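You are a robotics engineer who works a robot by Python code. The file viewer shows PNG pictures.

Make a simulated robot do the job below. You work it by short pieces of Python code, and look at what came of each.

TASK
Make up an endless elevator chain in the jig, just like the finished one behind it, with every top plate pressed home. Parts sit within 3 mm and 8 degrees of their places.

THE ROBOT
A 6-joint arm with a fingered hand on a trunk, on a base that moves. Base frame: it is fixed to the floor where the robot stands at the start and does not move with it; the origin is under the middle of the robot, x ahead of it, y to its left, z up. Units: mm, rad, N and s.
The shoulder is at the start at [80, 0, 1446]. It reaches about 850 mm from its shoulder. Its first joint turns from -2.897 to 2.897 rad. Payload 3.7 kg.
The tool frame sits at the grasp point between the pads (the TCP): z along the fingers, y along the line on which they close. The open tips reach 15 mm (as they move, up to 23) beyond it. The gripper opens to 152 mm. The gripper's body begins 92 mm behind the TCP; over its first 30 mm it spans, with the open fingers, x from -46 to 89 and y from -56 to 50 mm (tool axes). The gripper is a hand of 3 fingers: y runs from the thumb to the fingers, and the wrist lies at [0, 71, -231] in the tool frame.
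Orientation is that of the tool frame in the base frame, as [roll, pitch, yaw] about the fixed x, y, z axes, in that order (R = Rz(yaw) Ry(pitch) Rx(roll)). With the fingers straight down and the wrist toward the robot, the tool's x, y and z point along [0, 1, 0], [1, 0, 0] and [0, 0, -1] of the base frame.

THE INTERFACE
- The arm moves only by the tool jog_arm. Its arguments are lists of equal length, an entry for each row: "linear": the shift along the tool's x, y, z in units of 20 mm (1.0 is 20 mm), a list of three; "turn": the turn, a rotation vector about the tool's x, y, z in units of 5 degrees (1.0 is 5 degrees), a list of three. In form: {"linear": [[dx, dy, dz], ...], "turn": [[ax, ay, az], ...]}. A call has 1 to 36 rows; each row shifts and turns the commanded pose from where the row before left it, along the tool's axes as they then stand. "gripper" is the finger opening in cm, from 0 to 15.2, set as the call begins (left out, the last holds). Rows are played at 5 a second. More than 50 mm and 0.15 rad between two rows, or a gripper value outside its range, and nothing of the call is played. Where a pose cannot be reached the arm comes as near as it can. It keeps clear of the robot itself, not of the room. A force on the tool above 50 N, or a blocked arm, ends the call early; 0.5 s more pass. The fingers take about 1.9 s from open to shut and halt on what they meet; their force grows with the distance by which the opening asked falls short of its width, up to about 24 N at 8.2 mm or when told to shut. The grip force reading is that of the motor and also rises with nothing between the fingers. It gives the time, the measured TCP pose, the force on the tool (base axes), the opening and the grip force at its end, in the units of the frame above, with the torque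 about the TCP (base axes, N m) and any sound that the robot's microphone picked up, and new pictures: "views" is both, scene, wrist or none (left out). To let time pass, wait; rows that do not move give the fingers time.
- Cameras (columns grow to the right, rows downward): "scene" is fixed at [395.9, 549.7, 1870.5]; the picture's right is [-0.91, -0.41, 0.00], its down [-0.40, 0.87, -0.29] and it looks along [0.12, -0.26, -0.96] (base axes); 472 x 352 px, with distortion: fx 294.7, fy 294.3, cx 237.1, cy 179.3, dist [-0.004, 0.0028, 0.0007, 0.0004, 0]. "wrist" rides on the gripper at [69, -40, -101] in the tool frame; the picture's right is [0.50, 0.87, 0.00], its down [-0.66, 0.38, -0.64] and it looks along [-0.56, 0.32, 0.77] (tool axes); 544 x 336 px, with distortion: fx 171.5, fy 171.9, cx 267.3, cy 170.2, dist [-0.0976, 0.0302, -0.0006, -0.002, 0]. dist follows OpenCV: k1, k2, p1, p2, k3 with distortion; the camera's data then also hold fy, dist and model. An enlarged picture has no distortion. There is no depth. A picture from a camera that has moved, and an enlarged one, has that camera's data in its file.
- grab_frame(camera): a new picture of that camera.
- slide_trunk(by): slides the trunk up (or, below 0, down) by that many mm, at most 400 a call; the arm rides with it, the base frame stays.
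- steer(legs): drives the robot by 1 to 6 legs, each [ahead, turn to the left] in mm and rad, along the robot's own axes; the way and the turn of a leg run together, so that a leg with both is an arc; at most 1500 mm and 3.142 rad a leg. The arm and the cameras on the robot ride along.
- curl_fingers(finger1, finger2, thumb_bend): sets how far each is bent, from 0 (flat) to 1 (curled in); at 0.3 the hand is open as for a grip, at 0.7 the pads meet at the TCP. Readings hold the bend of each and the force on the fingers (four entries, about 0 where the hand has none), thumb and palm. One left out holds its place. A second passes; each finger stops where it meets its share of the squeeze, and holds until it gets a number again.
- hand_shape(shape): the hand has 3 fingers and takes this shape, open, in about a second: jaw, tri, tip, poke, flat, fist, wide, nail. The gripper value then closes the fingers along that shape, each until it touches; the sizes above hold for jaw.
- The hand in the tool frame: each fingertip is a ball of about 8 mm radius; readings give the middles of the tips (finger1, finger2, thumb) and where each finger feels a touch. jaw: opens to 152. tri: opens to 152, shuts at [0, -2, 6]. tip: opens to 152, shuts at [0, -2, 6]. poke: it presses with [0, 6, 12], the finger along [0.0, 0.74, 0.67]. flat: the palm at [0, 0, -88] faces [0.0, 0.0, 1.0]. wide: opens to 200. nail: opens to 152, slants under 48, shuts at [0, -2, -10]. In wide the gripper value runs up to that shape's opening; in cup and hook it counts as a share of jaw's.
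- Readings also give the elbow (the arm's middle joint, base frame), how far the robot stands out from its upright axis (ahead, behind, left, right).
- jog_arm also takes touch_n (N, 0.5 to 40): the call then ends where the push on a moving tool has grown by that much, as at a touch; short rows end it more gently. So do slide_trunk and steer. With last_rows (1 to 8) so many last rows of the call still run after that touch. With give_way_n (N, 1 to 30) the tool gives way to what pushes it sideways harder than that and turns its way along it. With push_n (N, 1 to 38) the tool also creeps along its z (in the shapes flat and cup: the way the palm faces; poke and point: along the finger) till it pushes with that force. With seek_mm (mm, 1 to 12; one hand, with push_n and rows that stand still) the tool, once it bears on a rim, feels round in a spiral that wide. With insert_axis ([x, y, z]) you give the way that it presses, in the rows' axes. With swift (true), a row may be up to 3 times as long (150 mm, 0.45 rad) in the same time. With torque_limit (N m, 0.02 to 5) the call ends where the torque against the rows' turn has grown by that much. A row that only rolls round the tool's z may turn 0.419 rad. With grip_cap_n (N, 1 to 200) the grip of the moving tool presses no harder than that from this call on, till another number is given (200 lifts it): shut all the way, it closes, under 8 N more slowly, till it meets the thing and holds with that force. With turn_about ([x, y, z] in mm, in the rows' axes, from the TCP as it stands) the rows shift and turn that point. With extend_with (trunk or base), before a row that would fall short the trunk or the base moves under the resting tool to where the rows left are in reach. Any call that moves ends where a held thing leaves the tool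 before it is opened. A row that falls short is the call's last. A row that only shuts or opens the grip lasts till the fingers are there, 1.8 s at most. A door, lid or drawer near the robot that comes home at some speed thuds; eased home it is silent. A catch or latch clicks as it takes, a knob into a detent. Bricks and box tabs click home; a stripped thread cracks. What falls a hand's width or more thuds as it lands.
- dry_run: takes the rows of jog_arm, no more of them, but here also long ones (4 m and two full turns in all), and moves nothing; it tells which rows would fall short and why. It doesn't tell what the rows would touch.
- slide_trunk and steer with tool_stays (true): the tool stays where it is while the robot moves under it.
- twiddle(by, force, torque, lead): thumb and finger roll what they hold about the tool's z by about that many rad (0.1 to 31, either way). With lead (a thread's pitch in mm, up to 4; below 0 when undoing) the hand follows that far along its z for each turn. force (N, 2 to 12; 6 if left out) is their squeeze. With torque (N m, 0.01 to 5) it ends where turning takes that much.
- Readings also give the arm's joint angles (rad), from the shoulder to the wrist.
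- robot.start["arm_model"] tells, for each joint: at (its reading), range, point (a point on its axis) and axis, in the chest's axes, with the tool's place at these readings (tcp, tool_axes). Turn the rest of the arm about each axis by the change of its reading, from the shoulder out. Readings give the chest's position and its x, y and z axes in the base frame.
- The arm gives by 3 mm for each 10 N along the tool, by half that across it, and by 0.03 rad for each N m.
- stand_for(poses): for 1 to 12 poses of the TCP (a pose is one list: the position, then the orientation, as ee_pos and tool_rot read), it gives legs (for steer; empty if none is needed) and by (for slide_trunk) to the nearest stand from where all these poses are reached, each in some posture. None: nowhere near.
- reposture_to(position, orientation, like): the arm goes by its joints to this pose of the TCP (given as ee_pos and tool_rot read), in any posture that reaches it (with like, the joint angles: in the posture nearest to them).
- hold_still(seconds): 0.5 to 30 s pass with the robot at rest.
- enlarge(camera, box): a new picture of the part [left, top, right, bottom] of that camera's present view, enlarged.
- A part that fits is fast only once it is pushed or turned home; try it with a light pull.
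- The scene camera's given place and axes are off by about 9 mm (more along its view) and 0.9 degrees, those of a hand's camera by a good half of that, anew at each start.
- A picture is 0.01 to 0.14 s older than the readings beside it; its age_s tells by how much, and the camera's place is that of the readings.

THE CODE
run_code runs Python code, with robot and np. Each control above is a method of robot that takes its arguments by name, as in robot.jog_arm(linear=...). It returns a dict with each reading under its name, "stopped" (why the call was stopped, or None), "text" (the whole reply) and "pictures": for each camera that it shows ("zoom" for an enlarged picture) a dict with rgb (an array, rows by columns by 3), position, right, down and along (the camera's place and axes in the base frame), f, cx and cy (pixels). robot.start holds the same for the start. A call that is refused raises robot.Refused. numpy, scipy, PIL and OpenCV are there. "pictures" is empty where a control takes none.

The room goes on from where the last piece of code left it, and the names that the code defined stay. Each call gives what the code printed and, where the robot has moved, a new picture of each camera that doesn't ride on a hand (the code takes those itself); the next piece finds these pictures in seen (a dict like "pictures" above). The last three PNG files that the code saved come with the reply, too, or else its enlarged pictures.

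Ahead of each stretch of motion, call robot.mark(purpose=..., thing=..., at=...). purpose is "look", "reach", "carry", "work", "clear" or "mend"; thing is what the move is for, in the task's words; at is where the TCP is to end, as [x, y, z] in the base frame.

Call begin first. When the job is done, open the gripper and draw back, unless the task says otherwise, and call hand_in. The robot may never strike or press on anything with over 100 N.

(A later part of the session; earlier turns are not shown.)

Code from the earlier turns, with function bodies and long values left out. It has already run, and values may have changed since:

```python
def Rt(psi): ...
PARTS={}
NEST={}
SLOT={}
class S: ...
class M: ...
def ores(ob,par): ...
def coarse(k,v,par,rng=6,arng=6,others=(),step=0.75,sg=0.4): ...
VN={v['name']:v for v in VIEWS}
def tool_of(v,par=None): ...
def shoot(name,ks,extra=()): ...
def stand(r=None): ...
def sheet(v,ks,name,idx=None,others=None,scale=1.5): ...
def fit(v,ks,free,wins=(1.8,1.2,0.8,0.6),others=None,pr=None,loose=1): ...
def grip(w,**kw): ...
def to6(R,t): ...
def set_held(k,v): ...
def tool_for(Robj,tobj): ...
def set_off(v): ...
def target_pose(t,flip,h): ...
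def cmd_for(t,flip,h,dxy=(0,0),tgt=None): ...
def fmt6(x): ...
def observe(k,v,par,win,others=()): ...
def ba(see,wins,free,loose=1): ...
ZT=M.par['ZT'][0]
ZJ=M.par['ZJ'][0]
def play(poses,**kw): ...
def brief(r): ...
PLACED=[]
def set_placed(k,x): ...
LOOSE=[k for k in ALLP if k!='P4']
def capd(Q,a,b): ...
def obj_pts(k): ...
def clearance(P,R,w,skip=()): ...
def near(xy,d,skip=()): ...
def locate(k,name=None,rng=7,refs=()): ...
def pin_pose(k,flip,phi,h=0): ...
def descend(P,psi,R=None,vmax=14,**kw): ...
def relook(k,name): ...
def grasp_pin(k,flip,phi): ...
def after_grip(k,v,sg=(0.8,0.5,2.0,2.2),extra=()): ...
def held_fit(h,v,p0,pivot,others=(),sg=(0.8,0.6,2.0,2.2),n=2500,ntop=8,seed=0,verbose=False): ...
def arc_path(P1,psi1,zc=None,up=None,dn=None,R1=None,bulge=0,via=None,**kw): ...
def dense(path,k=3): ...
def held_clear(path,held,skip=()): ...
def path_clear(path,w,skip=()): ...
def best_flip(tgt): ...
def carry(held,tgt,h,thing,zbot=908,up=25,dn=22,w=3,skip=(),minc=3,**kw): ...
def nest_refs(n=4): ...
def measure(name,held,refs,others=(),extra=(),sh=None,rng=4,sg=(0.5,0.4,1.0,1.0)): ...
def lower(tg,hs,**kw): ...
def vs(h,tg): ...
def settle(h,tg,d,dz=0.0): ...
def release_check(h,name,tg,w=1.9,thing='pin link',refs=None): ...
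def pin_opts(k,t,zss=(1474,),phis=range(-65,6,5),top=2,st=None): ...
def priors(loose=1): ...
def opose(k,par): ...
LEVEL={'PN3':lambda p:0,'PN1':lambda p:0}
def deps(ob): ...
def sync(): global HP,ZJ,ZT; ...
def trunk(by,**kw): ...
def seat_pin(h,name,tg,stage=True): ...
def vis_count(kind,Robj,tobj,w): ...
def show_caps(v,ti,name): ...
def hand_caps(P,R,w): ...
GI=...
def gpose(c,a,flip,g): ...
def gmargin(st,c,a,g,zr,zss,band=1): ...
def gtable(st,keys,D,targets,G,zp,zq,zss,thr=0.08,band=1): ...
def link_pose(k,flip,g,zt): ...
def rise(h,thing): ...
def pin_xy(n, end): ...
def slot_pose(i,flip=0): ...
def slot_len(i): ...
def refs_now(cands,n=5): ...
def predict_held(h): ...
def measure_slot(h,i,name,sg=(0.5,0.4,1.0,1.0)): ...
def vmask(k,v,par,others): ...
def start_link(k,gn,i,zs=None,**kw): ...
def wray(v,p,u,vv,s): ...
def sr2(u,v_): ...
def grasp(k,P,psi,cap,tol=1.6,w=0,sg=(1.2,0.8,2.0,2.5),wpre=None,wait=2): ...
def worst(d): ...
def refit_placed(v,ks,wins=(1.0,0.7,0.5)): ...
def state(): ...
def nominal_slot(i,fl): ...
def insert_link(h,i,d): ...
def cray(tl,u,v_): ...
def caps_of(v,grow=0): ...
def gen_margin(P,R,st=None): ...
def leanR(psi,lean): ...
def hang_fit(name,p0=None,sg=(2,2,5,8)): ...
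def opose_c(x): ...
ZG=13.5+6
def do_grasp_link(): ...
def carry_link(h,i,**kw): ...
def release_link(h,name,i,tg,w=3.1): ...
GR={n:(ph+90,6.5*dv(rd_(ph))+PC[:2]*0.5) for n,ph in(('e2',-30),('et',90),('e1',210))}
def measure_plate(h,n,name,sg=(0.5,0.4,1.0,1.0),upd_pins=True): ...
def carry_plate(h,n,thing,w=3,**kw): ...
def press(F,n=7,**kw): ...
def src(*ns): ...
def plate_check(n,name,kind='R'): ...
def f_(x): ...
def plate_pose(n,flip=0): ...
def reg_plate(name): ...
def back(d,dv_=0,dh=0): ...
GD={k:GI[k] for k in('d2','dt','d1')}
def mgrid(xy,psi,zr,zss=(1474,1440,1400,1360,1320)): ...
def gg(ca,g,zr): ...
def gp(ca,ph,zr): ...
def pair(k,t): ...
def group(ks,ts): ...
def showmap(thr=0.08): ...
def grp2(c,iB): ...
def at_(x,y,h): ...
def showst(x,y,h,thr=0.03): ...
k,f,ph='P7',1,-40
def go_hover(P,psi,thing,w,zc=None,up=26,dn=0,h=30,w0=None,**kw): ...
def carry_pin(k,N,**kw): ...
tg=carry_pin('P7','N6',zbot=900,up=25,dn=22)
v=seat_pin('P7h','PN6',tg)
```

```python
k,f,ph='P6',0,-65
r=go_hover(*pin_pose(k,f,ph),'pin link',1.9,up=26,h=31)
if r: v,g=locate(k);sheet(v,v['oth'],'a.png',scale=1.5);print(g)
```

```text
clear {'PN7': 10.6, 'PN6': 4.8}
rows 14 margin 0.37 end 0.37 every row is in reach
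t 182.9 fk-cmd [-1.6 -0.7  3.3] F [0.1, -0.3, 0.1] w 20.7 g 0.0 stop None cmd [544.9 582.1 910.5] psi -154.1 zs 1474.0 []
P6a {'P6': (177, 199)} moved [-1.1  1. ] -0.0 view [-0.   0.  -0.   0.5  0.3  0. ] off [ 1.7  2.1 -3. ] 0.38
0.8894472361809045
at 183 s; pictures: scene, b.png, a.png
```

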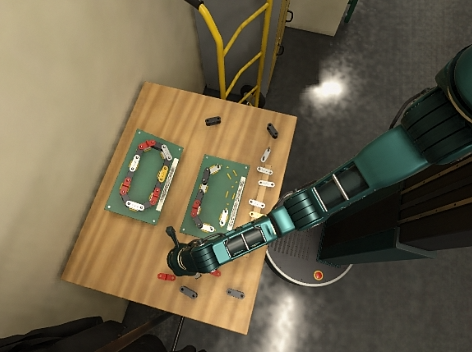

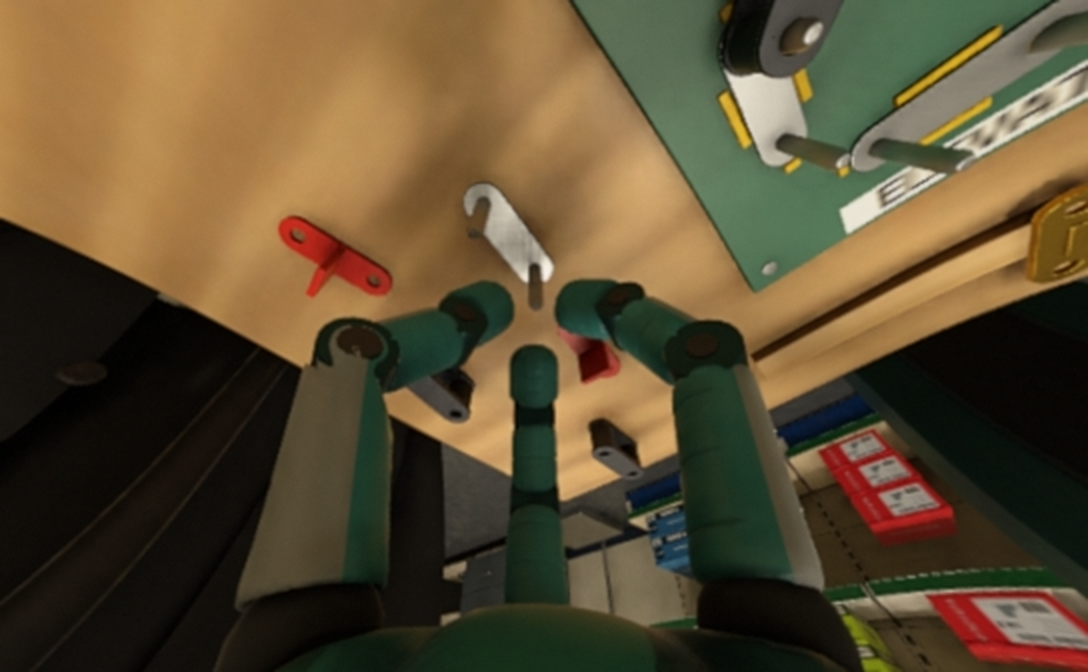

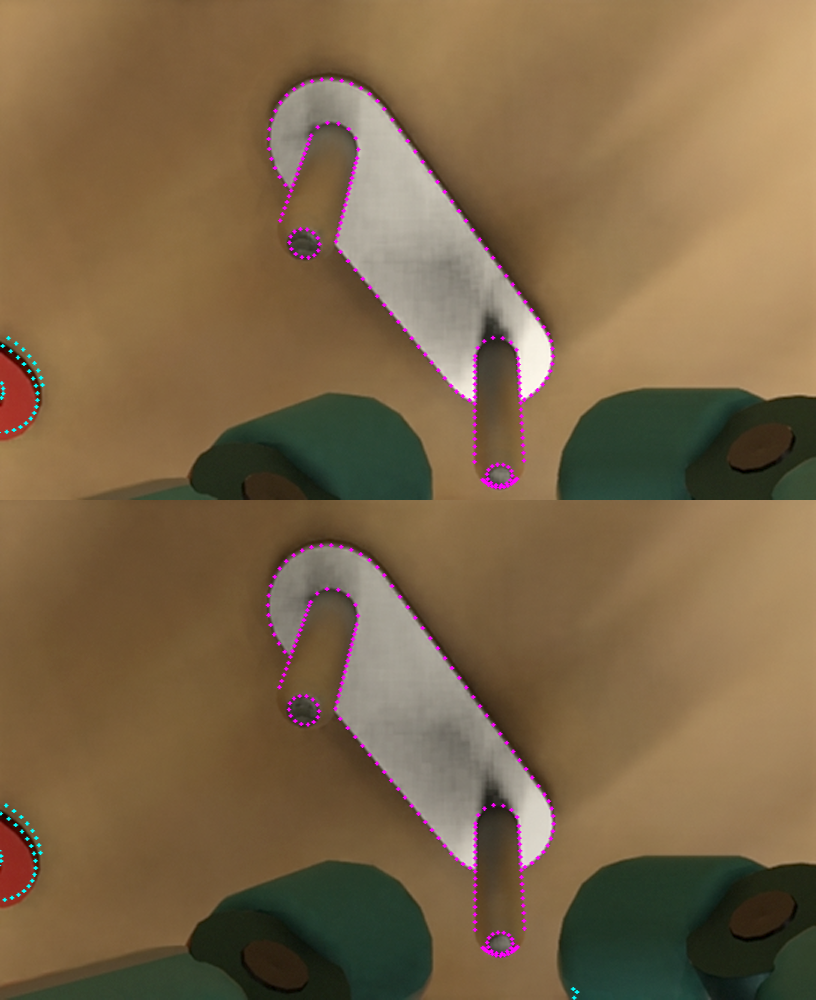

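```python
def pin_ok(k,v):
    if k in LOOSE: return False
    o=observe(k+'h',v,M.par,0.5,[]);good=(np.abs(ores(o,M.par))<0.25).sum()/o['nvis'];tilt=np.degrees(np.hypot(*M.par[k+'h'][4:]));print('good %.2f tilt %.1f'%(good,tilt));return good>0.7 and tilt<4
v=grasp_pin(k,f,ph);sheet(v,v['oth'],'c.png',scale=1.5);print(S.ht.round(1),S.last['fingertips'])
if pin_ok(k,v): tg=carry_pin('P6','N4',zbot=912,up=36,dn=30)
```

```text
t 184.0 fk-cmd [-1.9 -2.4  2.1] F [0.0, 0.4, 0.2] w 20.7 g 0.1 stop None cmd [543.3 583.3 878.1] psi -153.8 zs 1474.0 []
{'P6': (181, 207)} err [1.08 1.41 1.84] -0.38
 nudged, err [ 0.32 -0.42 -0.5 ]
t 185.9 fk-cmd [-2.6 -2.9  1.7] F [0.9, -0.2, -0.5] w 2.7 g 16.0 stop None cmd [544.4 584.7 879.9] psi -154.2 zs 1473.9 []
[13.1, 13.2, 0.1, 0.0, 11.8, 0.0]
 gripped {'P6h': (131, 150)} xy -0.84 -0.22 yaw -3.17 z 0.53 tilt 1.09 0.66 sd xy 0.11 0.09 yaw 0.16 z 0.21 tilt 0.18 0.22
[  9.6 -17.3  30. ] [[8.5, 4.9, 6.0], [-7.7, 5.1, 5.6], [0.2, -7.8, 5.0]]
good 0.87 tilt 1.3
held clear {} hand clear {}
rows 18 margin 0.2 end 0.24 every row is in reach
t 190.0 fk-cmd [-3.4 -1.8  2.9] F [0.2, 0.0, -0.2] w 3.0 g 15.7 stop None cmd [544.6 265.5 893.1] psi 172.6 zs 1474.0 []
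[15.9, 15.4, 0.1, 0.0, 12.8, 0.1] [[8.5, 4.9, 6.0], [-7.7, 5.1, 5.6], [0.2, -7.8, 5.0]]
P6hp {'N4': (35, 44), 'N3': (59, 59), 'N6': (60, 60), 'N7': (50, 62)} [-0.3  0.7 -0.7 -0.1  0.3 -1.3] off [ 3.4  2.3 -2.2]
 held {'P6h': (133, 149)} moved xy 0.21 -0.55 yaw -2.41 z 0.37 tilt 0.24 -1.07 sd xy 0.09 0.13 yaw 0.17 z 0.23 tilt 0.23 0.20
 vs target: along -0.11 across 0.08 yaw -2.41 z 7.00 pitch(+end up) 0.97 roll 0.74
at 190 s; pictures: scene, c.png, b.png, a.png
```

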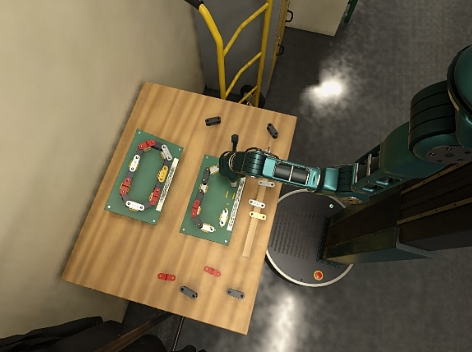

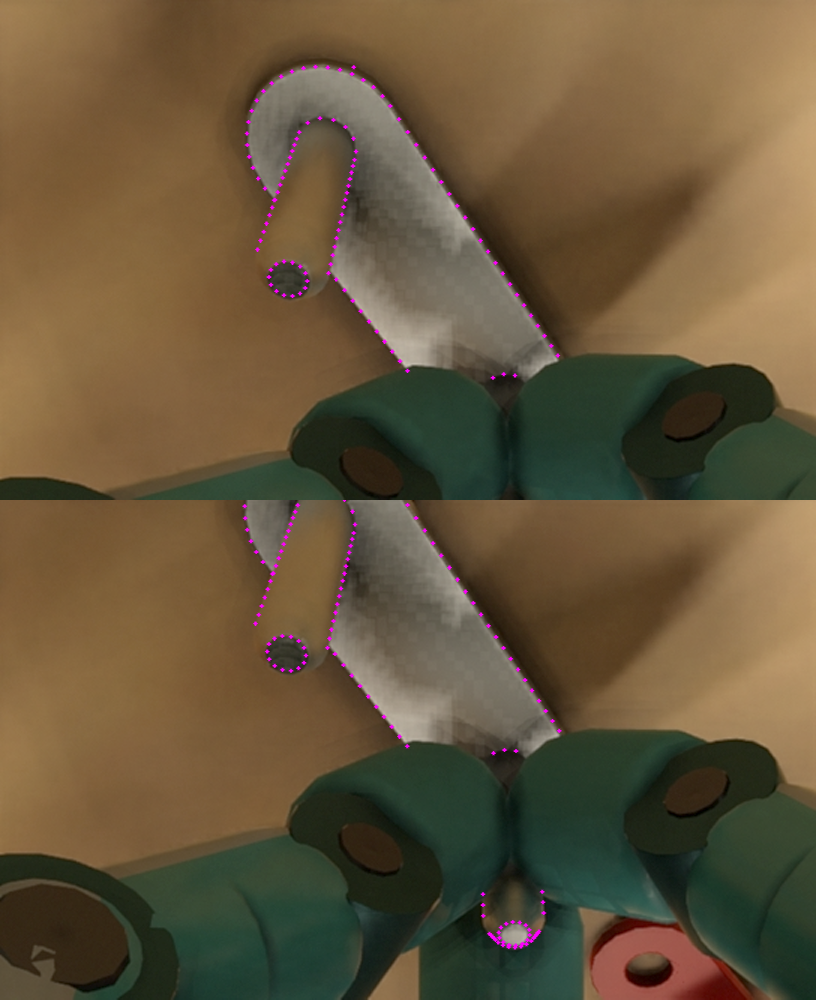

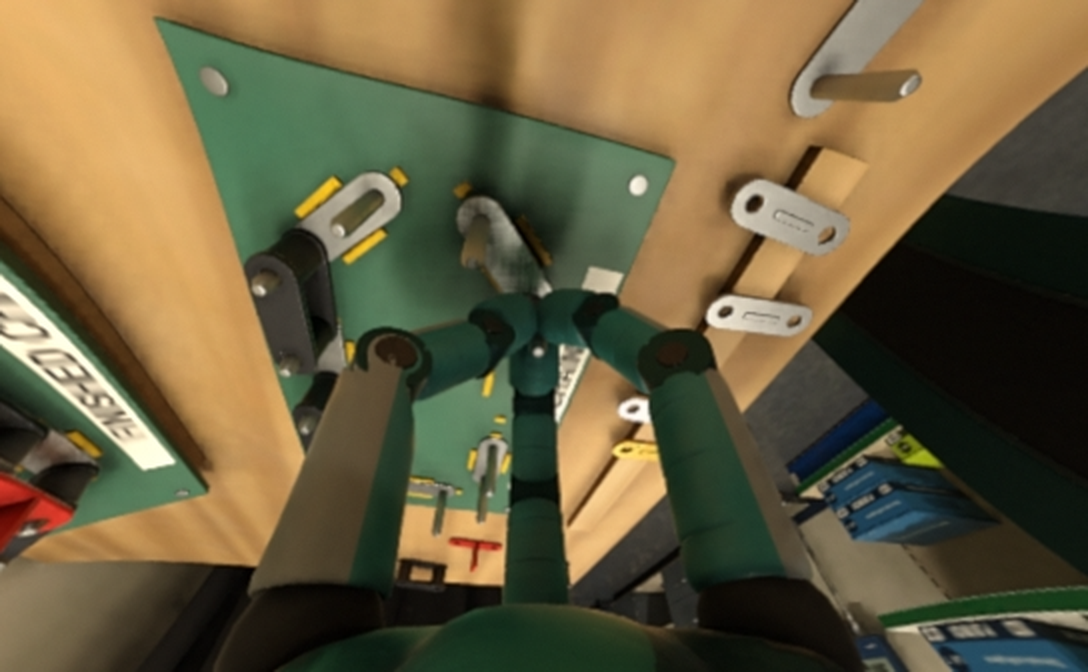

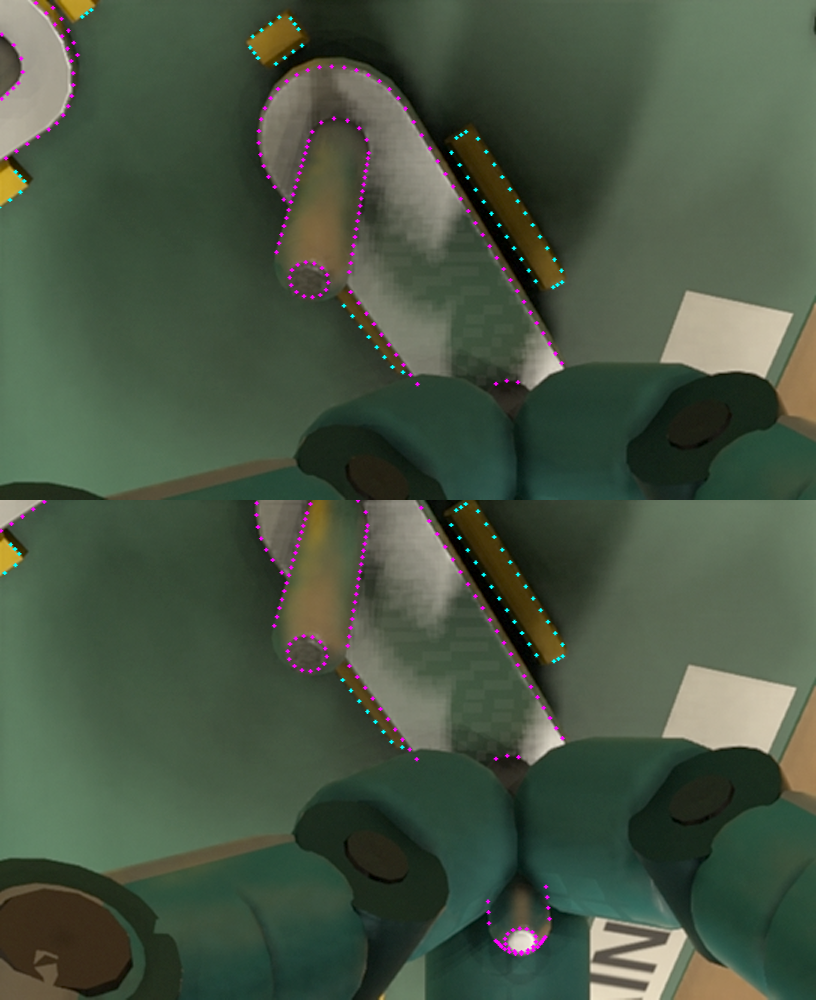

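```python
v=seat_pin('P6h','PN4',tg);state()
if 'PN4' in LEVEL:
    vr=shoot('rail1',['S2','S3']);M.par['v_rail1']=M.par['v_'+v['name']].copy();x0={k:M.par[k].copy() for k in('S2','S3')}
    for k in x0: M.par[k]+=coarse(k,vr,M.par,5,6)
    q,sd=fit(vr,['S2','S3'],['S2','S3','ZR'],others=[]);print(q,M.par['ZR'],{k:(M.par[k]-x0[k]).round(2) for k in x0},sd['ZR']);sheet(vr,['S2','S3'],'c.png',scale=1.5)
```

```text
t 190.9 fk-cmd [-2.4 -1.7  2.9] F [0.7, 0.1, -0.6] w 3.8 g 16.1 stop None cmd [544.7 264.7 889.6] psi 175.0 zs 1474.0 []
P6hs {'N4': (45, 54), 'N3': (63, 63), 'N6': (65, 65), 'N5': (37, 44)} [-0.   0.1  0.6  1.4  1.6 -0.9] off [ 3.   2.  -1.6]
 held {'P6h': (134, 150)} moved xy 0.31 -0.18 yaw 0.40 z 0.17 tilt -0.41 0.18 sd xy 0.09 0.12 yaw 0.16 z 0.21 tilt 0.27 0.22
 vs target: along 0.55 across 0.58 yaw 0.30 z 2.74 pitch(+end up) 0.07 roll -0.20
t 192.2 fk-cmd [-2.4 -1.7  2.7] F [1.5, 1.2, 0.1] w 3.5 g 16.0 stop None cmd [544.  264.6 886.4] psi 174.7 zs 1474.0 []
P6hd {'N4': (44, 52), 'N3': (59, 59), 'N6': (65, 65), 'N5': (40, 44)} [0.  0.5 0.3 0.  1.4 0.4] off [ 2.6  1.9 -2. ]
 held {'P6h': (137, 150)} moved xy 0.08 0.01 yaw -0.03 z 0.14 tilt 0.28 -0.01 sd xy 0.08 0.11 yaw 0.15 z 0.20 tilt 0.22 0.20
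 vs target: along 0.40 across 0.42 yaw 0.23 z 0.07 pitch(+end up) -0.04 roll 0.04
t 193.5 fk-cmd [-2.6 -1.8  2.4] F [-0.8, -0.2, -0.4] w 20.0 g 0.2 stop None cmd [544.  264.6 886.4] psi 174.7 zs 1474.0 []
{'N4': (46, 51), 'N3': (59, 59), 'N6': (65, 65), 'N5': (48, 48)} {'PN4': (162, 180)}
 vs target: along 0.41 across 0.42 yaw 0.25 z 0.18 pitch(+end up) -0.04 roll 0.20
 vs target: along 0.35 across 0.43 yaw 0.29 z 0.01 pitch(+end up) -0.01 roll 0.03
IL1 0.56 0.75 -0.33 | IL2 -0.11 1.31 0.80 | IL7 0.35 -0.37 0.72 | PN1 0.26 0.16 0.06 | PN2 0.31 0.51 0.25 | PN3 -0.65 -0.11 -2.21 | PN4 -0.35 -0.43 0.29 | PN6 0.05 0.06 0.09 | PN7 -0.18 0.22 -1.11 | RN1 0.61 0.37 1.02 | 
{'S2': (130, 135), 'S3': (150, 151)} [860.61012761] {'S2': array([ 0.63, -0.02, -0.  ]), 'S3': array([0.35, 0.07, 0.  ])} [0.26488293]
at 194 s; pictures: scene, a.png, c.png
```

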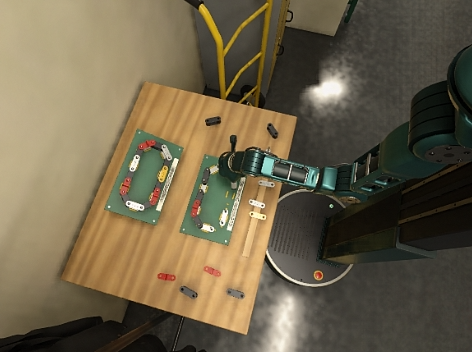

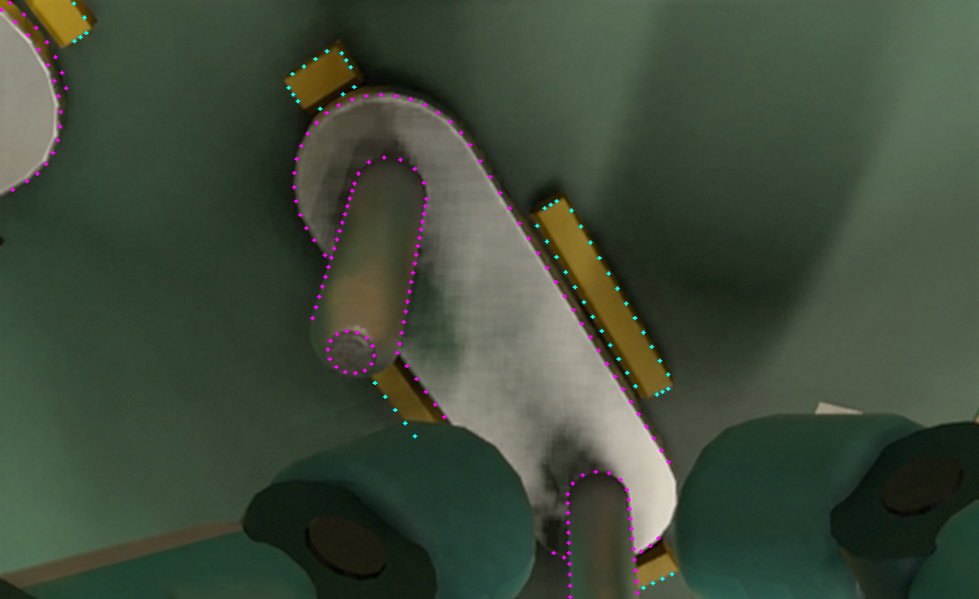

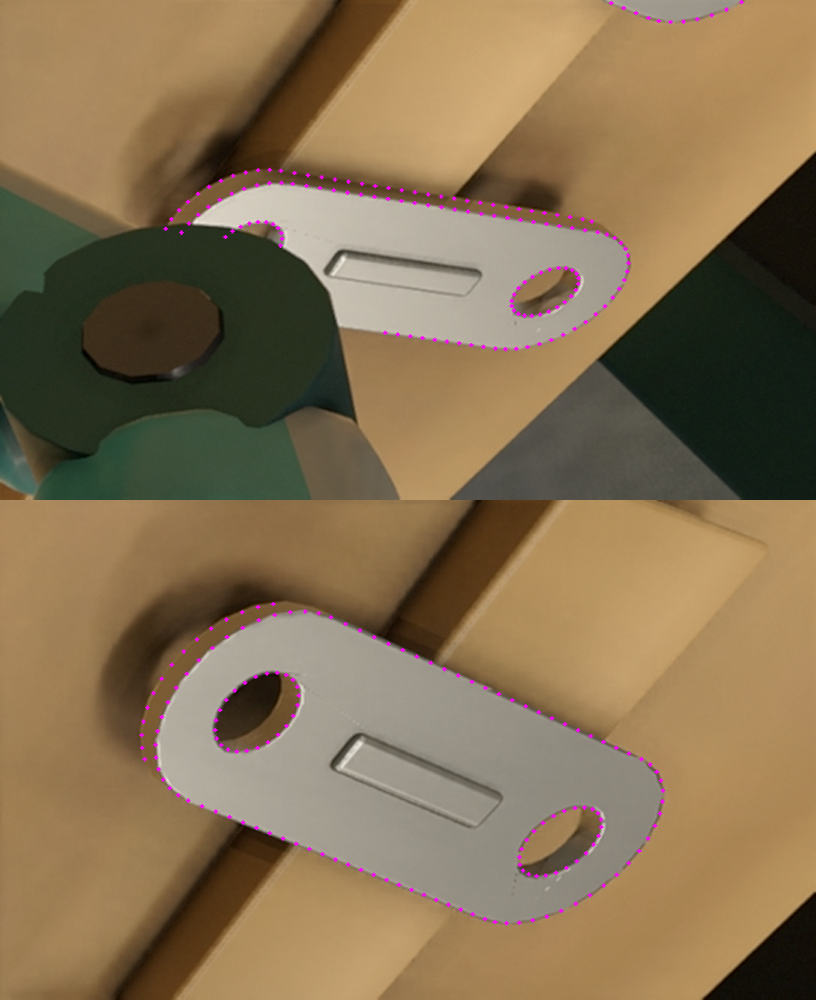

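```python
sync();k,f,ph='P5',1,-50
r=go_hover(*pin_pose(k,f,ph),'pin link',1.9,up=26,h=31)
if r:
    v,g=locate(k);sheet(v,v['oth'],'a.png',scale=1.5);print(g)
    if g>0.75:
        v=grasp_pin(k,f,ph);sheet(v,v['oth'],'c.png',scale=1.5);print(S.ht.round(1),S.last['fingertips']);print(pin_ok(k,v))
```

```text
clear {'PN4': 5.0}
rows 13 margin 0.17 end 0.5 every row is in reach
t 196.6 fk-cmd [-3.2 -1.7  2.7] F [-0.5, 0.6, -0.4] w 20.0 g 0.1 stop None cmd [480.8 148.9 910.3] psi 125.9 zs 1474.0 []
P5a {'P5': (179, 201)} moved [ 0.4 -0.1] 0.1 view [-0.  -0.   0.   0.1  1.4  0. ] off [ 3.1  1.6 -2.1] -0.17
0.8905472636815921
t 197.8 fk-cmd [-3.1 -1.6  3.1] F [-0.2, -0.8, 0.0] w 20.0 g 0.1 stop None cmd [481.5 148.3 879.1] psi 125.8 zs 1474.0 []
{'P5': (164, 181)} err [-0.84  0.13 -0.12] -0.2
t 199.1 fk-cmd [-3.7 -1.5  2.5] F [0.1, 0.2, -0.9] w 3.9 g 15.6 stop None cmd [481.5 148.3 879.1] psi 125.8 zs 1473.9 []
[11.0, 11.4, 0.1, 0.0, 9.3, 0.0]
 gripped {'P5h': (135, 148)} xy 1.73 -0.03 yaw 2.16 z 0.50 tilt 0.76 -1.11 sd xy 0.07 0.13 yaw 0.14 z 0.21 tilt 0.23 0.17
[ 13.3 -15.5  29.6] [[8.5, 4.3, 6.1], [-8.2, 4.8, 6.1], [0.4, -8.3, 5.1]]
good 0.91 tilt 1.3
True
at 199 s; pictures: scene, b.png, a.png, c.png
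```

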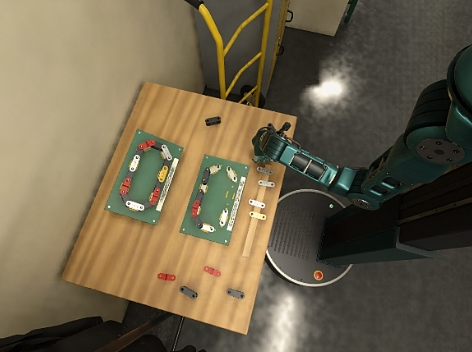

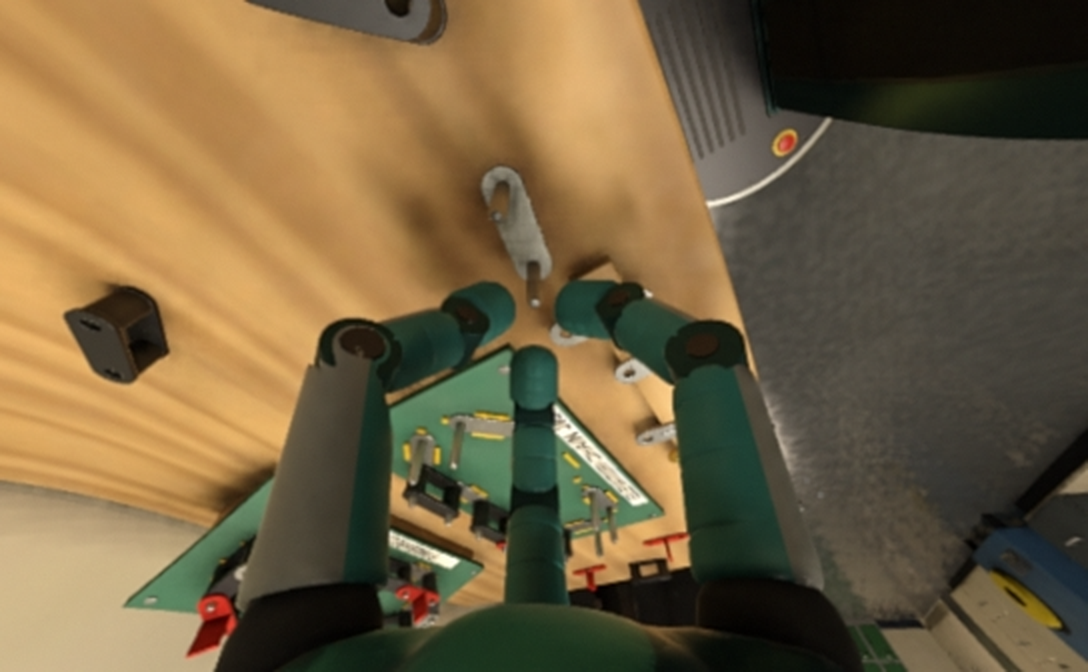

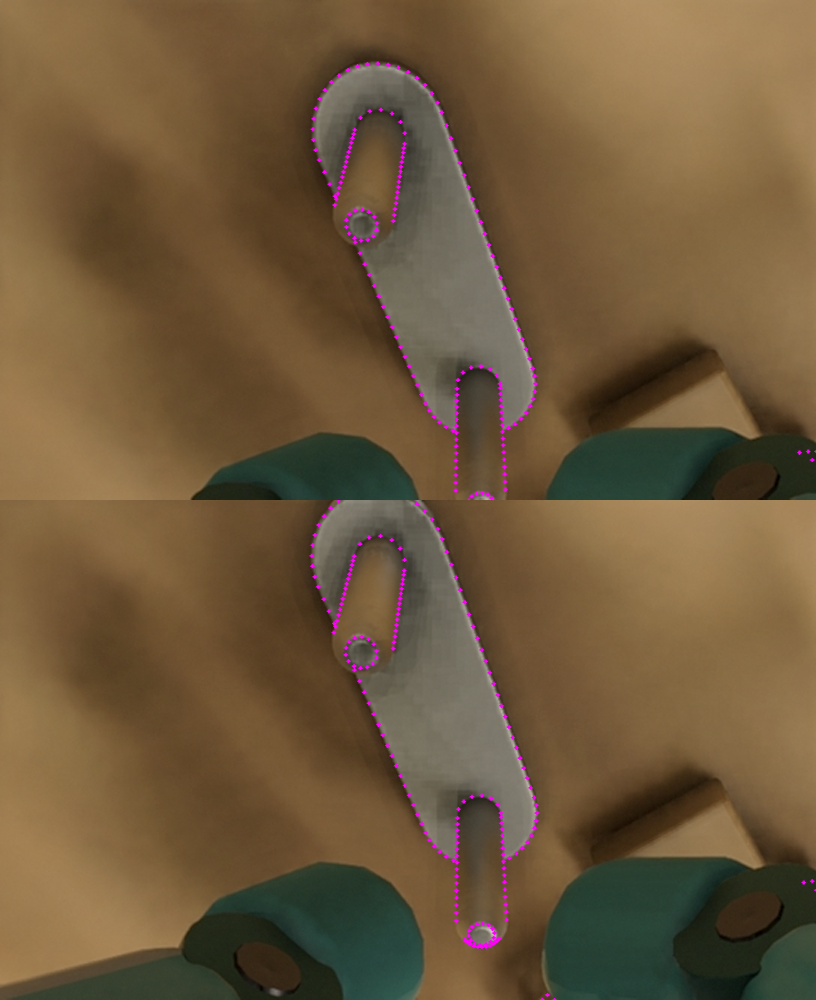

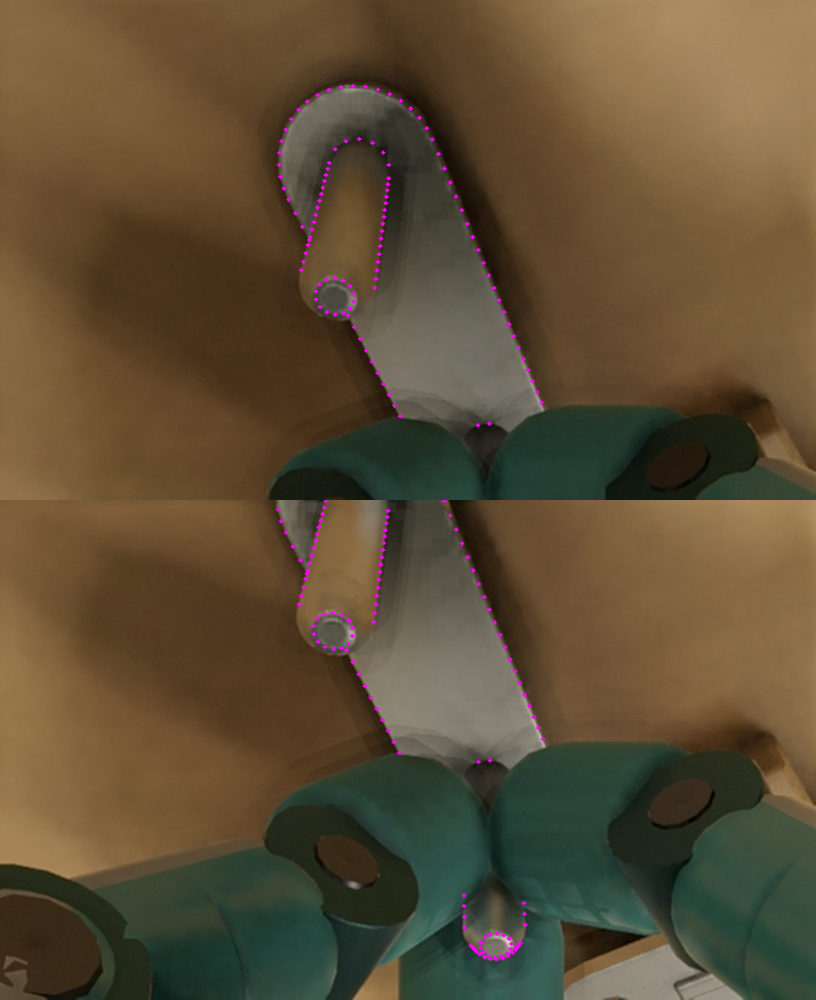

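```python
tg=carry_pin('P5','N5',zbot=912,up=30,dn=34)
```

```text
held clear {} hand clear {'PN6': 9.2}
rows 15 margin 0.42 end 0.55 every row is in reach
t 202.6 fk-cmd [-2.7 -2.4  3.2] F [-0.2, 0.5, -0.5] w 4.1 g 16.4 stop None cmd [530.7 345.4 892.2] psi 137.1 zs 1474.0 []
[14.6, 15.1, 0.1, 0.0, 12.6, 0.0] [[8.5, 4.3, 6.1], [-7.8, 3.8, 6.4], [0.4, -8.3, 5.1]]
P5hp {'N5': (51, 57), 'N3': (45, 45), 'N4': (63, 63), 'N2': (31, 31)} [ 1.  -0.4  0.4 -0.4 -0.3  0.8] off [ 2.1  2.4 -2.6]
 held {'P5h': (116, 151)} moved xy -0.01 -1.07 yaw 0.78 z 0.78 tilt -1.75 0.24 sd xy 0.07 0.14 yaw 0.15 z 0.21 tilt 0.25 0.18
 vs target: along -1.75 across 0.19 yaw 0.16 z 7.19 pitch(+end up) -1.69 roll 0.31
at 203 s; pictures: scene, b.png, a.png
```

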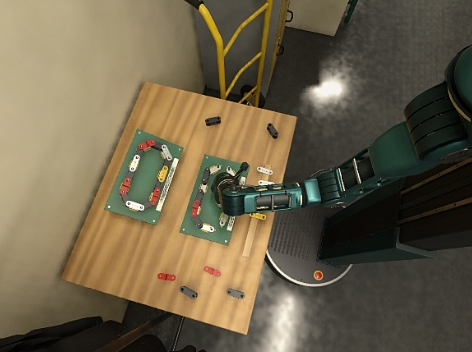

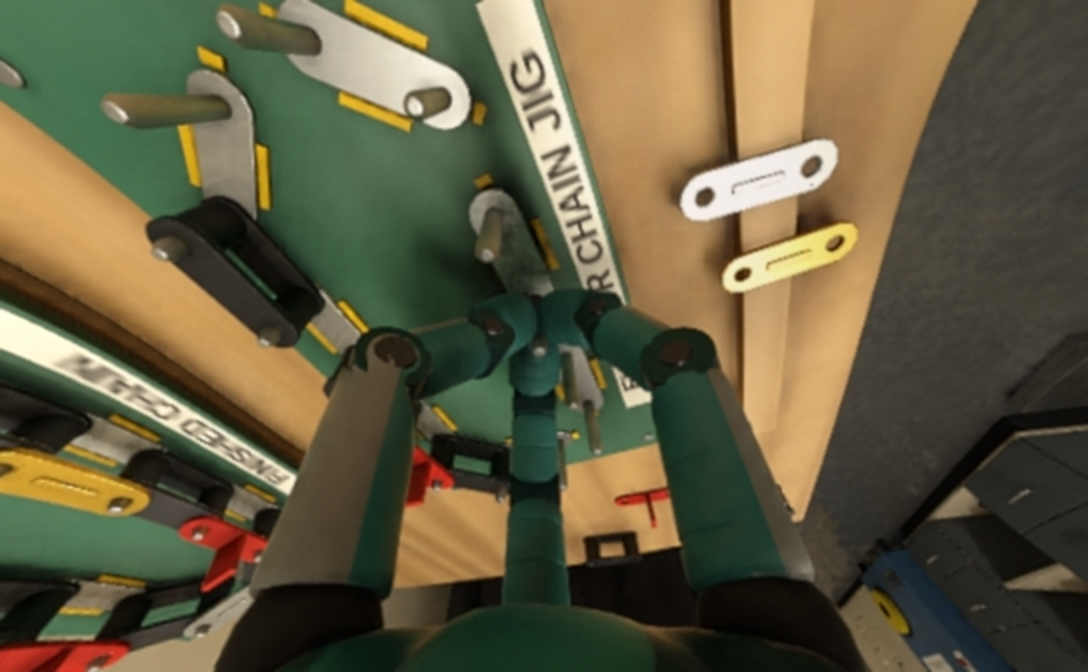

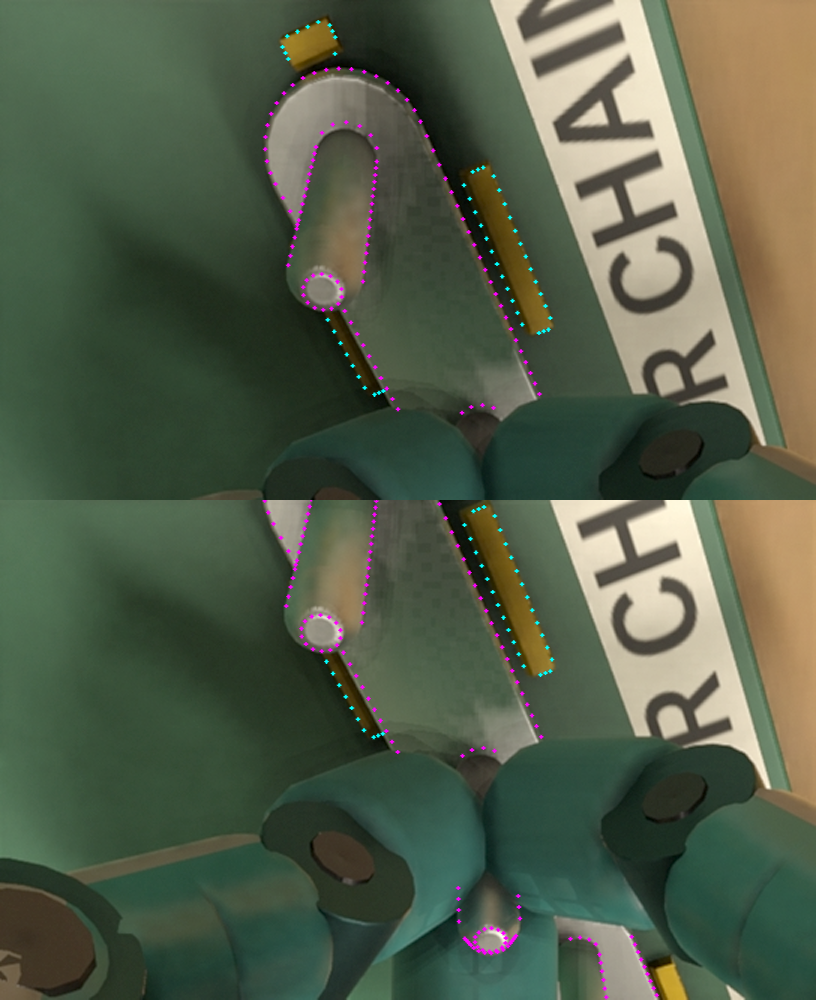

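```python
h='P5h';v=VN['P5hp'];Pt,R=tool_of(v);p0=M.par[h].copy();p0[4:]=0;p0[1]+=0.8;p0[3]-=0.5
q,sd=held_fit(h,v,p0,Pt+R@[0,0,5],PLACED,(0.5,0.5,0.8,0.8),verbose=True);set_held(h,v);d=vs(h,tg);sheet(v,v['oth'],'c.png',[0],scale=1.8)
v=seat_pin('P5h','PN5',tg);state()
```

```text
890.0 849.0 {'P5h': (111, 149)} xy 0.01 -0.59 yaw -0.06 z 0.63 tilt -0.57 -0.20
888.0 849.0 {'P5h': (112, 149)} xy 0.01 -0.59 yaw -0.06 z 0.62 tilt -0.56 -0.19
886.0 848.0 {'P5h': (113, 150)} xy 0.01 -0.59 yaw -0.06 z 0.61 tilt -0.57 -0.18
 vs target: along -1.54 across 0.15 yaw 0.11 z 7.32 pitch(+end up) -0.59 roll -0.10
t 203.5 fk-cmd [-2.1 -1.1  3.5] F [0.2, 0.2, 0.0] w 3.8 g 16.3 stop None cmd [530.7 346.7 888.3] psi 137.0 zs 1474.0 []
P5hs {'N5': (54, 55), 'N3': (45, 45), 'N4': (54, 54), 'N2': (33, 33)} [ 0.5 -1.   0.1 -1.  -0.3 -1. ] off [ 1.6  1.9 -2.9]
 held {'P5h': (121, 149)} moved xy 0.63 0.81 yaw 0.46 z -0.67 tilt -0.33 -0.31 sd xy 0.08 0.13 yaw 0.14 z 0.21 tilt 0.24 0.17
 vs target: along 1.03 across -1.34 yaw 0.58 z 2.83 pitch(+end up) -0.47 roll -0.26
t 204.8 fk-cmd [-2.8 -2.1  3.1] F [-0.1, -0.5, 2.9] w 4.0 g 15.4 stop None cmd [529.9 345.3 885.1] psi 136.4 zs 1474.0 []
P5hd {'N5': (48, 68), 'N3': (45, 45), 'N4': (56, 56), 'N6': (31, 34)} [ 0.5 -0.3  0.6  1.   1.4 -1.8] off [ 1.7  1.9 -3. ]
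 held {'P5h': (133, 149)} moved xy -0.06 -0.10 yaw 0.03 z 0.34 tilt -0.48 0.21 sd xy 0.07 0.13 yaw 0.14 z 0.20 tilt 0.24 0.17
 vs target: along -0.09 across 0.04 yaw 0.08 z -0.03 pitch(+end up) -0.39 roll 0.08
t 205.9 fk-cmd [-3.  -2.1  1.7] F [0.0, -0.2, -0.1] w 18.2 g 0.2 stop None cmd [529.9 345.3 885.1] psi 136.4 zs 1474.0 []
{'N5': (41, 53), 'N3': (45, 45), 'N4': (56, 56), 'N6': (39, 43)} {'PN5': (164, 180)}
 vs target: along -0.14 across 0.06 yaw 0.04 z 0.10 pitch(+end up) -0.35 roll 0.07
 vs target: along -0.08 across 0.05 yaw 0.04 z 0.00 pitch(+end up) 0.00 roll -0.01
IL1 0.56 0.75 -0.33 | IL2 -0.11 1.31 0.80 | IL7 0.35 -0.37 0.72 | PN1 0.26 0.16 0.06 | PN2 0.31 0.51 0.25 | PN3 -0.65 -0.11 -2.21 | PN4 -0.35 -0.43 0.29 | PN5 -0.08 0.05 0.04 | PN6 0.05 0.06 0.09 | PN7 -0.18 0.22 -1.11 | RN1 0.61 0.37 1.02 |
at 206 s; pictures: scene, c.png, a.png
```

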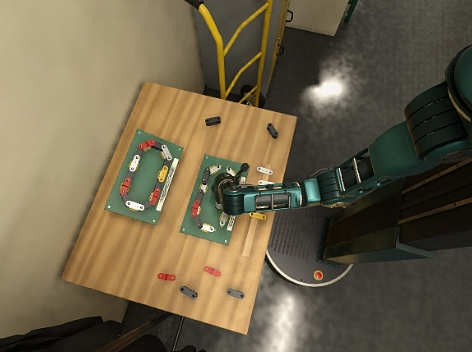

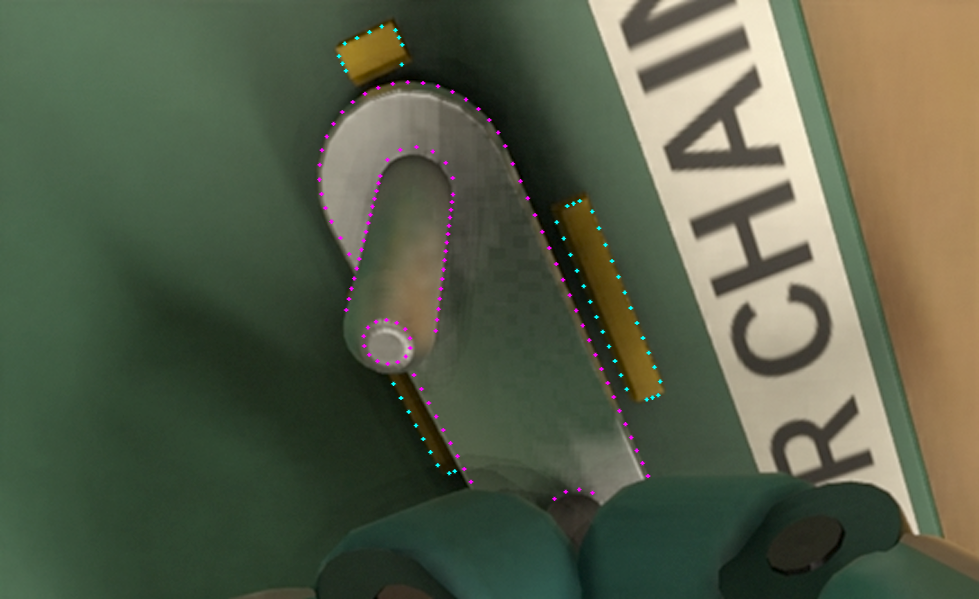

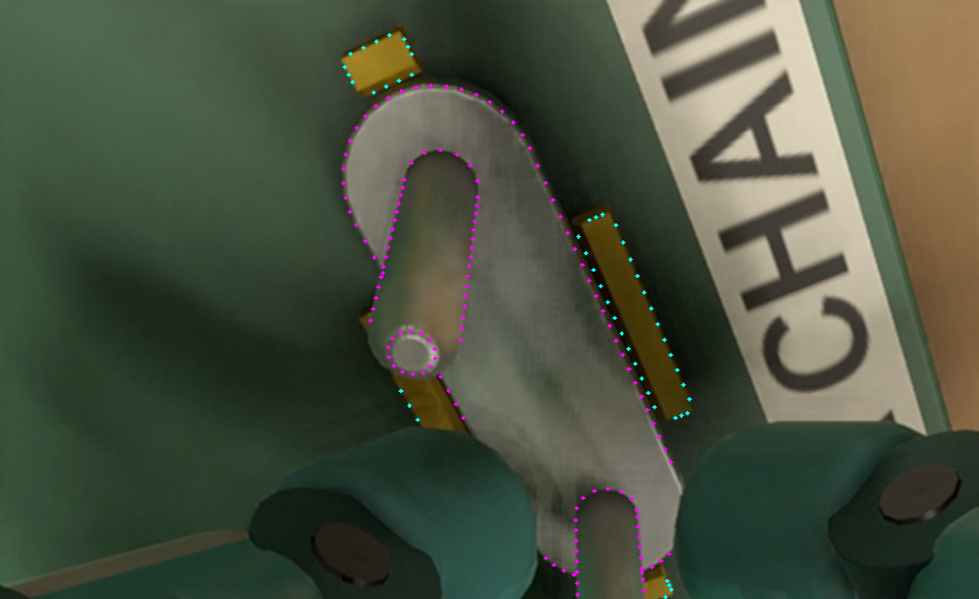

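```python
sync();st=stand()
for i in(3,4,5,6):
    print('L%d span %.2f'%(i,slot_len(i)))
    for n,g in GD.items():
        m,f,zs,psi=gmargin(st,*SLOT['L%d'%i],g,(881,930),(1474,1440,1400))
        if m<0.0: continue
        xy,psi=gpose(*SLOT['L%d'%i],f,g);cl={}
        for hh in(0,8,12,16):
            P=np.r_[xy,ZJ+2.53+ZG+hh];c=clearance(P,Rt(psi),17);c2=clearance(P,Rt(psi),31);cl[hh]=(min(c.items(),key=lambda t:t[1]),min(c2.items(),key=lambda t:t[1]))
        print('  ',n,m,f,zs,round(np.degrees(psi)),{k:gmargin(st,*PARTS[k],g,(871,910),(1474,1440,1400,1360))[:3] for k in('I2','I3','I5','I7') if gmargin(st,*PARTS[k],g,(871,910),(1474,1440,1400,1360))[0]>0.04});print('      ',cl)
```

```text
L3 span 40.48
   d2 0.07 0 1474 -291 {'I2': (0.17, 1, 1360)}
       {0: (('PN3', 4.5), ('PN3', 6.7)), 8: (('PN3', 4.5), ('IL2', 11.3)), 12: (('PN3', 4.5), ('PN3', 11.0)), 16: (('PN3', 3.2), ('PN3', 10.1))}
   d1 0.57 1 1474 129 {'I3': (0.49, 1, 1474), 'I7': (0.11, 0, 1474)}
       {0: (('PN4', 4.3), ('PN4', 6.5)), 8: (('PN4', 4.3), ('PN4', 11.3)), 12: (('PN4', 4.3), ('PN4', 11.3)), 16: (('PN4', 4.3), ('PN4', 11.3))}
L4 span 41.21
   d2 0.6 1 1474 -201 {'I2': (0.17, 1, 1360)}
       {0: (('PN5', -7.1), ('PN5', -8.7)), 8: (('PN5', -3.3), ('PN5', -7.3)), 12: (('PN5', -1.0), ('PN5', -4.4)), 16: (('PN5', 2.2), ('PN5', -1.5))}
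   dt 0.18 0 1474 -261 {'I5': (0.17, 0, 1360), 'I7': (0.59, 1, 1440)}
       {0: (('PN4', 4.3), ('PN4', 6.6)), 8: (('PN4', 4.3), ('PN4', 11.3)), 12: (('PN4', 4.3), ('PN4', 11.3)), 16: (('PN4', 4.3), ('PN4', 11.3))}
L5 span 41.41
   d2 0.61 1 1474 -201 {'I2': (0.17, 1, 1360)}
       {0: (('PN6', -7.0), ('PN6', -8.5)), 8: (('PN6', -3.2), ('PN6', -7.3)), 12: (('PN6', -0.9), ('PN6', -4.3)), 16: (('PN6', 2.3), ('PN6', -1.4))}
   dt 0.06 0 1474 -261 {'I5': (0.17, 0, 1360), 'I7': (0.59, 1, 1440)}
       {0: (('PN5', -2.4), ('PN5', -6.6)), 8: (('PN5', 2.6), ('PN5', -1.8)), 12: (('PN5', 4.9), ('PN5', 0.2)), 16: (('PN5', 4.9), ('PN5', 2.2))}
L6 span 41.62
   d2 0.17 1 1474 -246 {'I2': (0.17, 1, 1360)}
       {0: (('PN7', 3.6), ('PN7', 6.1)), 8: (('PN7', 3.6), ('PN7', 10.5)), 12: (('PN7', 3.6), ('PN7', 10.5)), 16: (('PN7', 3.6), ('PN7', 10.5))}
   d1 0.67 0 1474 -186 {'I3': (0.49, 1, 1474), 'I7': (0.11, 0, 1474)}
       {0: (('PN6', 3.6), ('PN6', 6.2)), 8: (('PN6', 3.6), ('PN6', 10.6)), 12: (('PN6', 3.6), ('PN6', 10.6)), 16: (('PN6', 3.6), ('PN6', 10.6))}
at 206 s; pictures: none, as the robot has not moved
```

```python
def zsrow(ca,g,zr,st=None):
    st=st or stand();return [gmargin(st,*ca,g,zr,(zs,))[0] for zs in ZL]
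ZL=(1478,1460,1440,1420,1400,1380,1360,1340,1320);print(ZL)
for k,n in(('I2','d2'),('I3','d1'),('I5','dt'),('I5','d1'),('I7','dt'),('I7','d1')): print(k,n,zsrow(PARTS[k],GD[n],(871,905)))
for t,n in(('L3','d1'),('L4','dt'),('L4','d2'),('L5','d2'),('L5','dt'),('L6','d2'),('L6','d1')): print(t,n,zsrow(SLOT[t],GD[n],(881,922)))
for k,n in(('R3','e1'),('R3','e2'),('R3','et'),('R2','e1'),('R2','e2'),('R2','et')): print(k,n,zsrow(PARTS[k],GR[n],(869,905)))
for t in('N3','N6'):
    for n in GR: print(t,n,zsrow(NEST[t],GR[n],(905,920)))
print(robot.start['arm_model'])
```

```text
(1478, 1460, 1440, 1420, 1400, 1380, 1360, 1340, 1320)
I2 d2 [-0.43, -0.33, -0.22, -0.12, -0.02, 0.08, 0.17, 0.26, 0.33]
I3 d1 [0.52, 0.47, 0.41, 0.35, 0.29, 0.23, 0.17, 0.11, 0.06]
I5 dt [-0.43, -0.33, -0.22, -0.12, -0.02, 0.08, 0.17, 0.25, 0.33]
I5 d1 [-0.87, -0.77, -0.67, -0.57, -0.47, -0.39, -0.3, -0.22, -0.15]
I7 dt [0.51, 0.64, 0.61, 0.55, 0.49, 0.43, 0.37, 0.32, 0.26]
I7 d1 [0.12, 0.08, 0.01, -0.06, -0.12, -0.17, -0.23, -0.28, -0.32]
L3 d1 [0.6, 0.55, 0.49, 0.43, 0.37, 0.31, 0.25, 0.19, 0.13]
L4 dt [0.22, 0.17, 0.11, 0.06, 0.01, -0.04, -0.09, -0.14, -0.19]
L4 d2 [0.62, 0.59, 0.56, 0.52, 0.49, 0.43, 0.36, 0.29, 0.21]
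L5 d2 [0.65, 0.59, 0.53, 0.47, 0.4, 0.34, 0.28, 0.22, 0.15]
L5 dt [0.1, 0.05, -0.01, -0.06, -0.11, -0.16, -0.21, -0.26, -0.3]
L6 d2 [0.21, 0.15, 0.09, 0.04, -0.01, -0.06, -0.11, -0.16, -0.2]
L6 d1 [0.69, 0.66, 0.62, 0.56, 0.49, 0.43, 0.36, 0.29, 0.23]
R3 e1 [0.34, 0.32, 0.3, 0.27, 0.25, 0.23, 0.22, 0.2, 0.18]
R3 e2 [0.13, 0.24, 0.36, 0.35, 0.29, 0.24, 0.19, 0.14, 0.09]
R3 et [-0.28, -0.17, -0.06, -0.06, -0.14, -0.22, -0.28, -0.34, -0.4]
R2 e1 [-0.44, -0.34, -0.23, -0.13, -0.13, -0.14, -0.14, -0.14, -0.14]
R2 e2 [-0.83, -0.73, -0.63, -0.53, -0.43, -0.34, -0.26, -0.18, -0.1]
R2 et [-1, -1, -1, -1, -0.99, -0.91, -0.83, -0.76, -0.69]
N3 e2 [-0.05, -0.05, -0.16, -0.25, -0.33, -0.4, -0.47, -0.53, -0.59]
N3 et [0.76, 0.72, 0.68, 0.61, 0.55, 0.49, 0.43, 0.37, 0.31]
N3 e1 [0.23, 0.17, 0.11, 0.05, 0.0, -0.05, -0.1, -0.14, -0.19]
N6 e2 [-0.14, -0.2, -0.27, -0.33, -0.39, -0.45, -0.51, -0.56, -0.6]
N6 et [0.33, 0.31, 0.28, 0.26, 0.24, 0.22, 0.2, 0.18, 0.16]
N6 e1 [0.31, 0.26, 0.21, 0.15, 0.1, 0.05, -0.0, -0.05, -0.1]
{'at': [0.159, 0.86725, 0.0, 0.45326, -0.11257, -2.0101, -0.17034], 'range': [[-2.86234, 2.86234], [-1.15192, 2.16421], [0.0, 0.0], [0.03491, 2.56563], [-2.86234, 2.86234], [-2.00713, 0.95993], [-3.00197, 3.00197]], 'point': [[79.9, 0.0, 98.3], [79.9, 0.0, 0.1], [157.0, -12.3, -66.2], [359.3, -44.7, -194.0], [430.9, -56.2, -248.7], [601.1, -83.5, -292.7], [556.1, -83.5, -346.4]], 'axis': [[0.0, 0.0, -1.0], [-0.1583, -0.9874, 0.0], [0.0, 0.0, 0.0], [-0.1583, -0.9874, 0.0], [0.9567, -0.1534, -0.2476], [-0.1298, -0.9855, 0.1089], [-0.6427, 0.0, -0.7661]], 'slides': [False, False, False, False, False, False, False], 'tcp': [530.4, -83.5, -523.3], 'tool_axes': [[0.0, 1.0, 0.0], [1.0, 0.0, 0.0], [0.0, 0.0, -1.0]]}
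at 206 s; pictures: none, as the robot has not moved
```

```python
def start_link(k,gn,i,**kw):
    st=stand();m,f,zs,psi=gmargin(st,*PARTS[k],GI[gn],(871,905),(st[3],));S.job=(k,gn,i,f);print(S.job,m)
    kw.setdefault('h',33)
    r=go_hover(*link_pose(k,f,GI[gn],ZT+ZG),'inner link',3.4,**kw)
    if r:
        v,g=locate(k);sheet(v,v['oth'],'a.png',scale=1.4);print('good',g);return g
g=start_link('I7','d1',6,up=26)
```

```text
('I7', 'd1', 6, 0) 0.13
clear {'PN6': 6.0, 'PN5': 8.7}
rows 15 margin 0.07 end 0.15 every row is in reach
t 209.2 fk-cmd [-3.6 -1.2  2.1] F [0.9, 0.2, 0.1] w 32.6 g 0.0 stop None cmd [359.7 611.1 902.5] psi 127.9 zs 1474.0 []
I7a {'I7': (163, 172)} moved [-1.9  1.2] -0.2 view [-0.  -0.  -0.3  0.9  0.1  0. ] off [ 3.7  1.2 -1.5] -0.29
good 0.9476744186046512
at 209 s; pictures: scene, b.png, a.png
```

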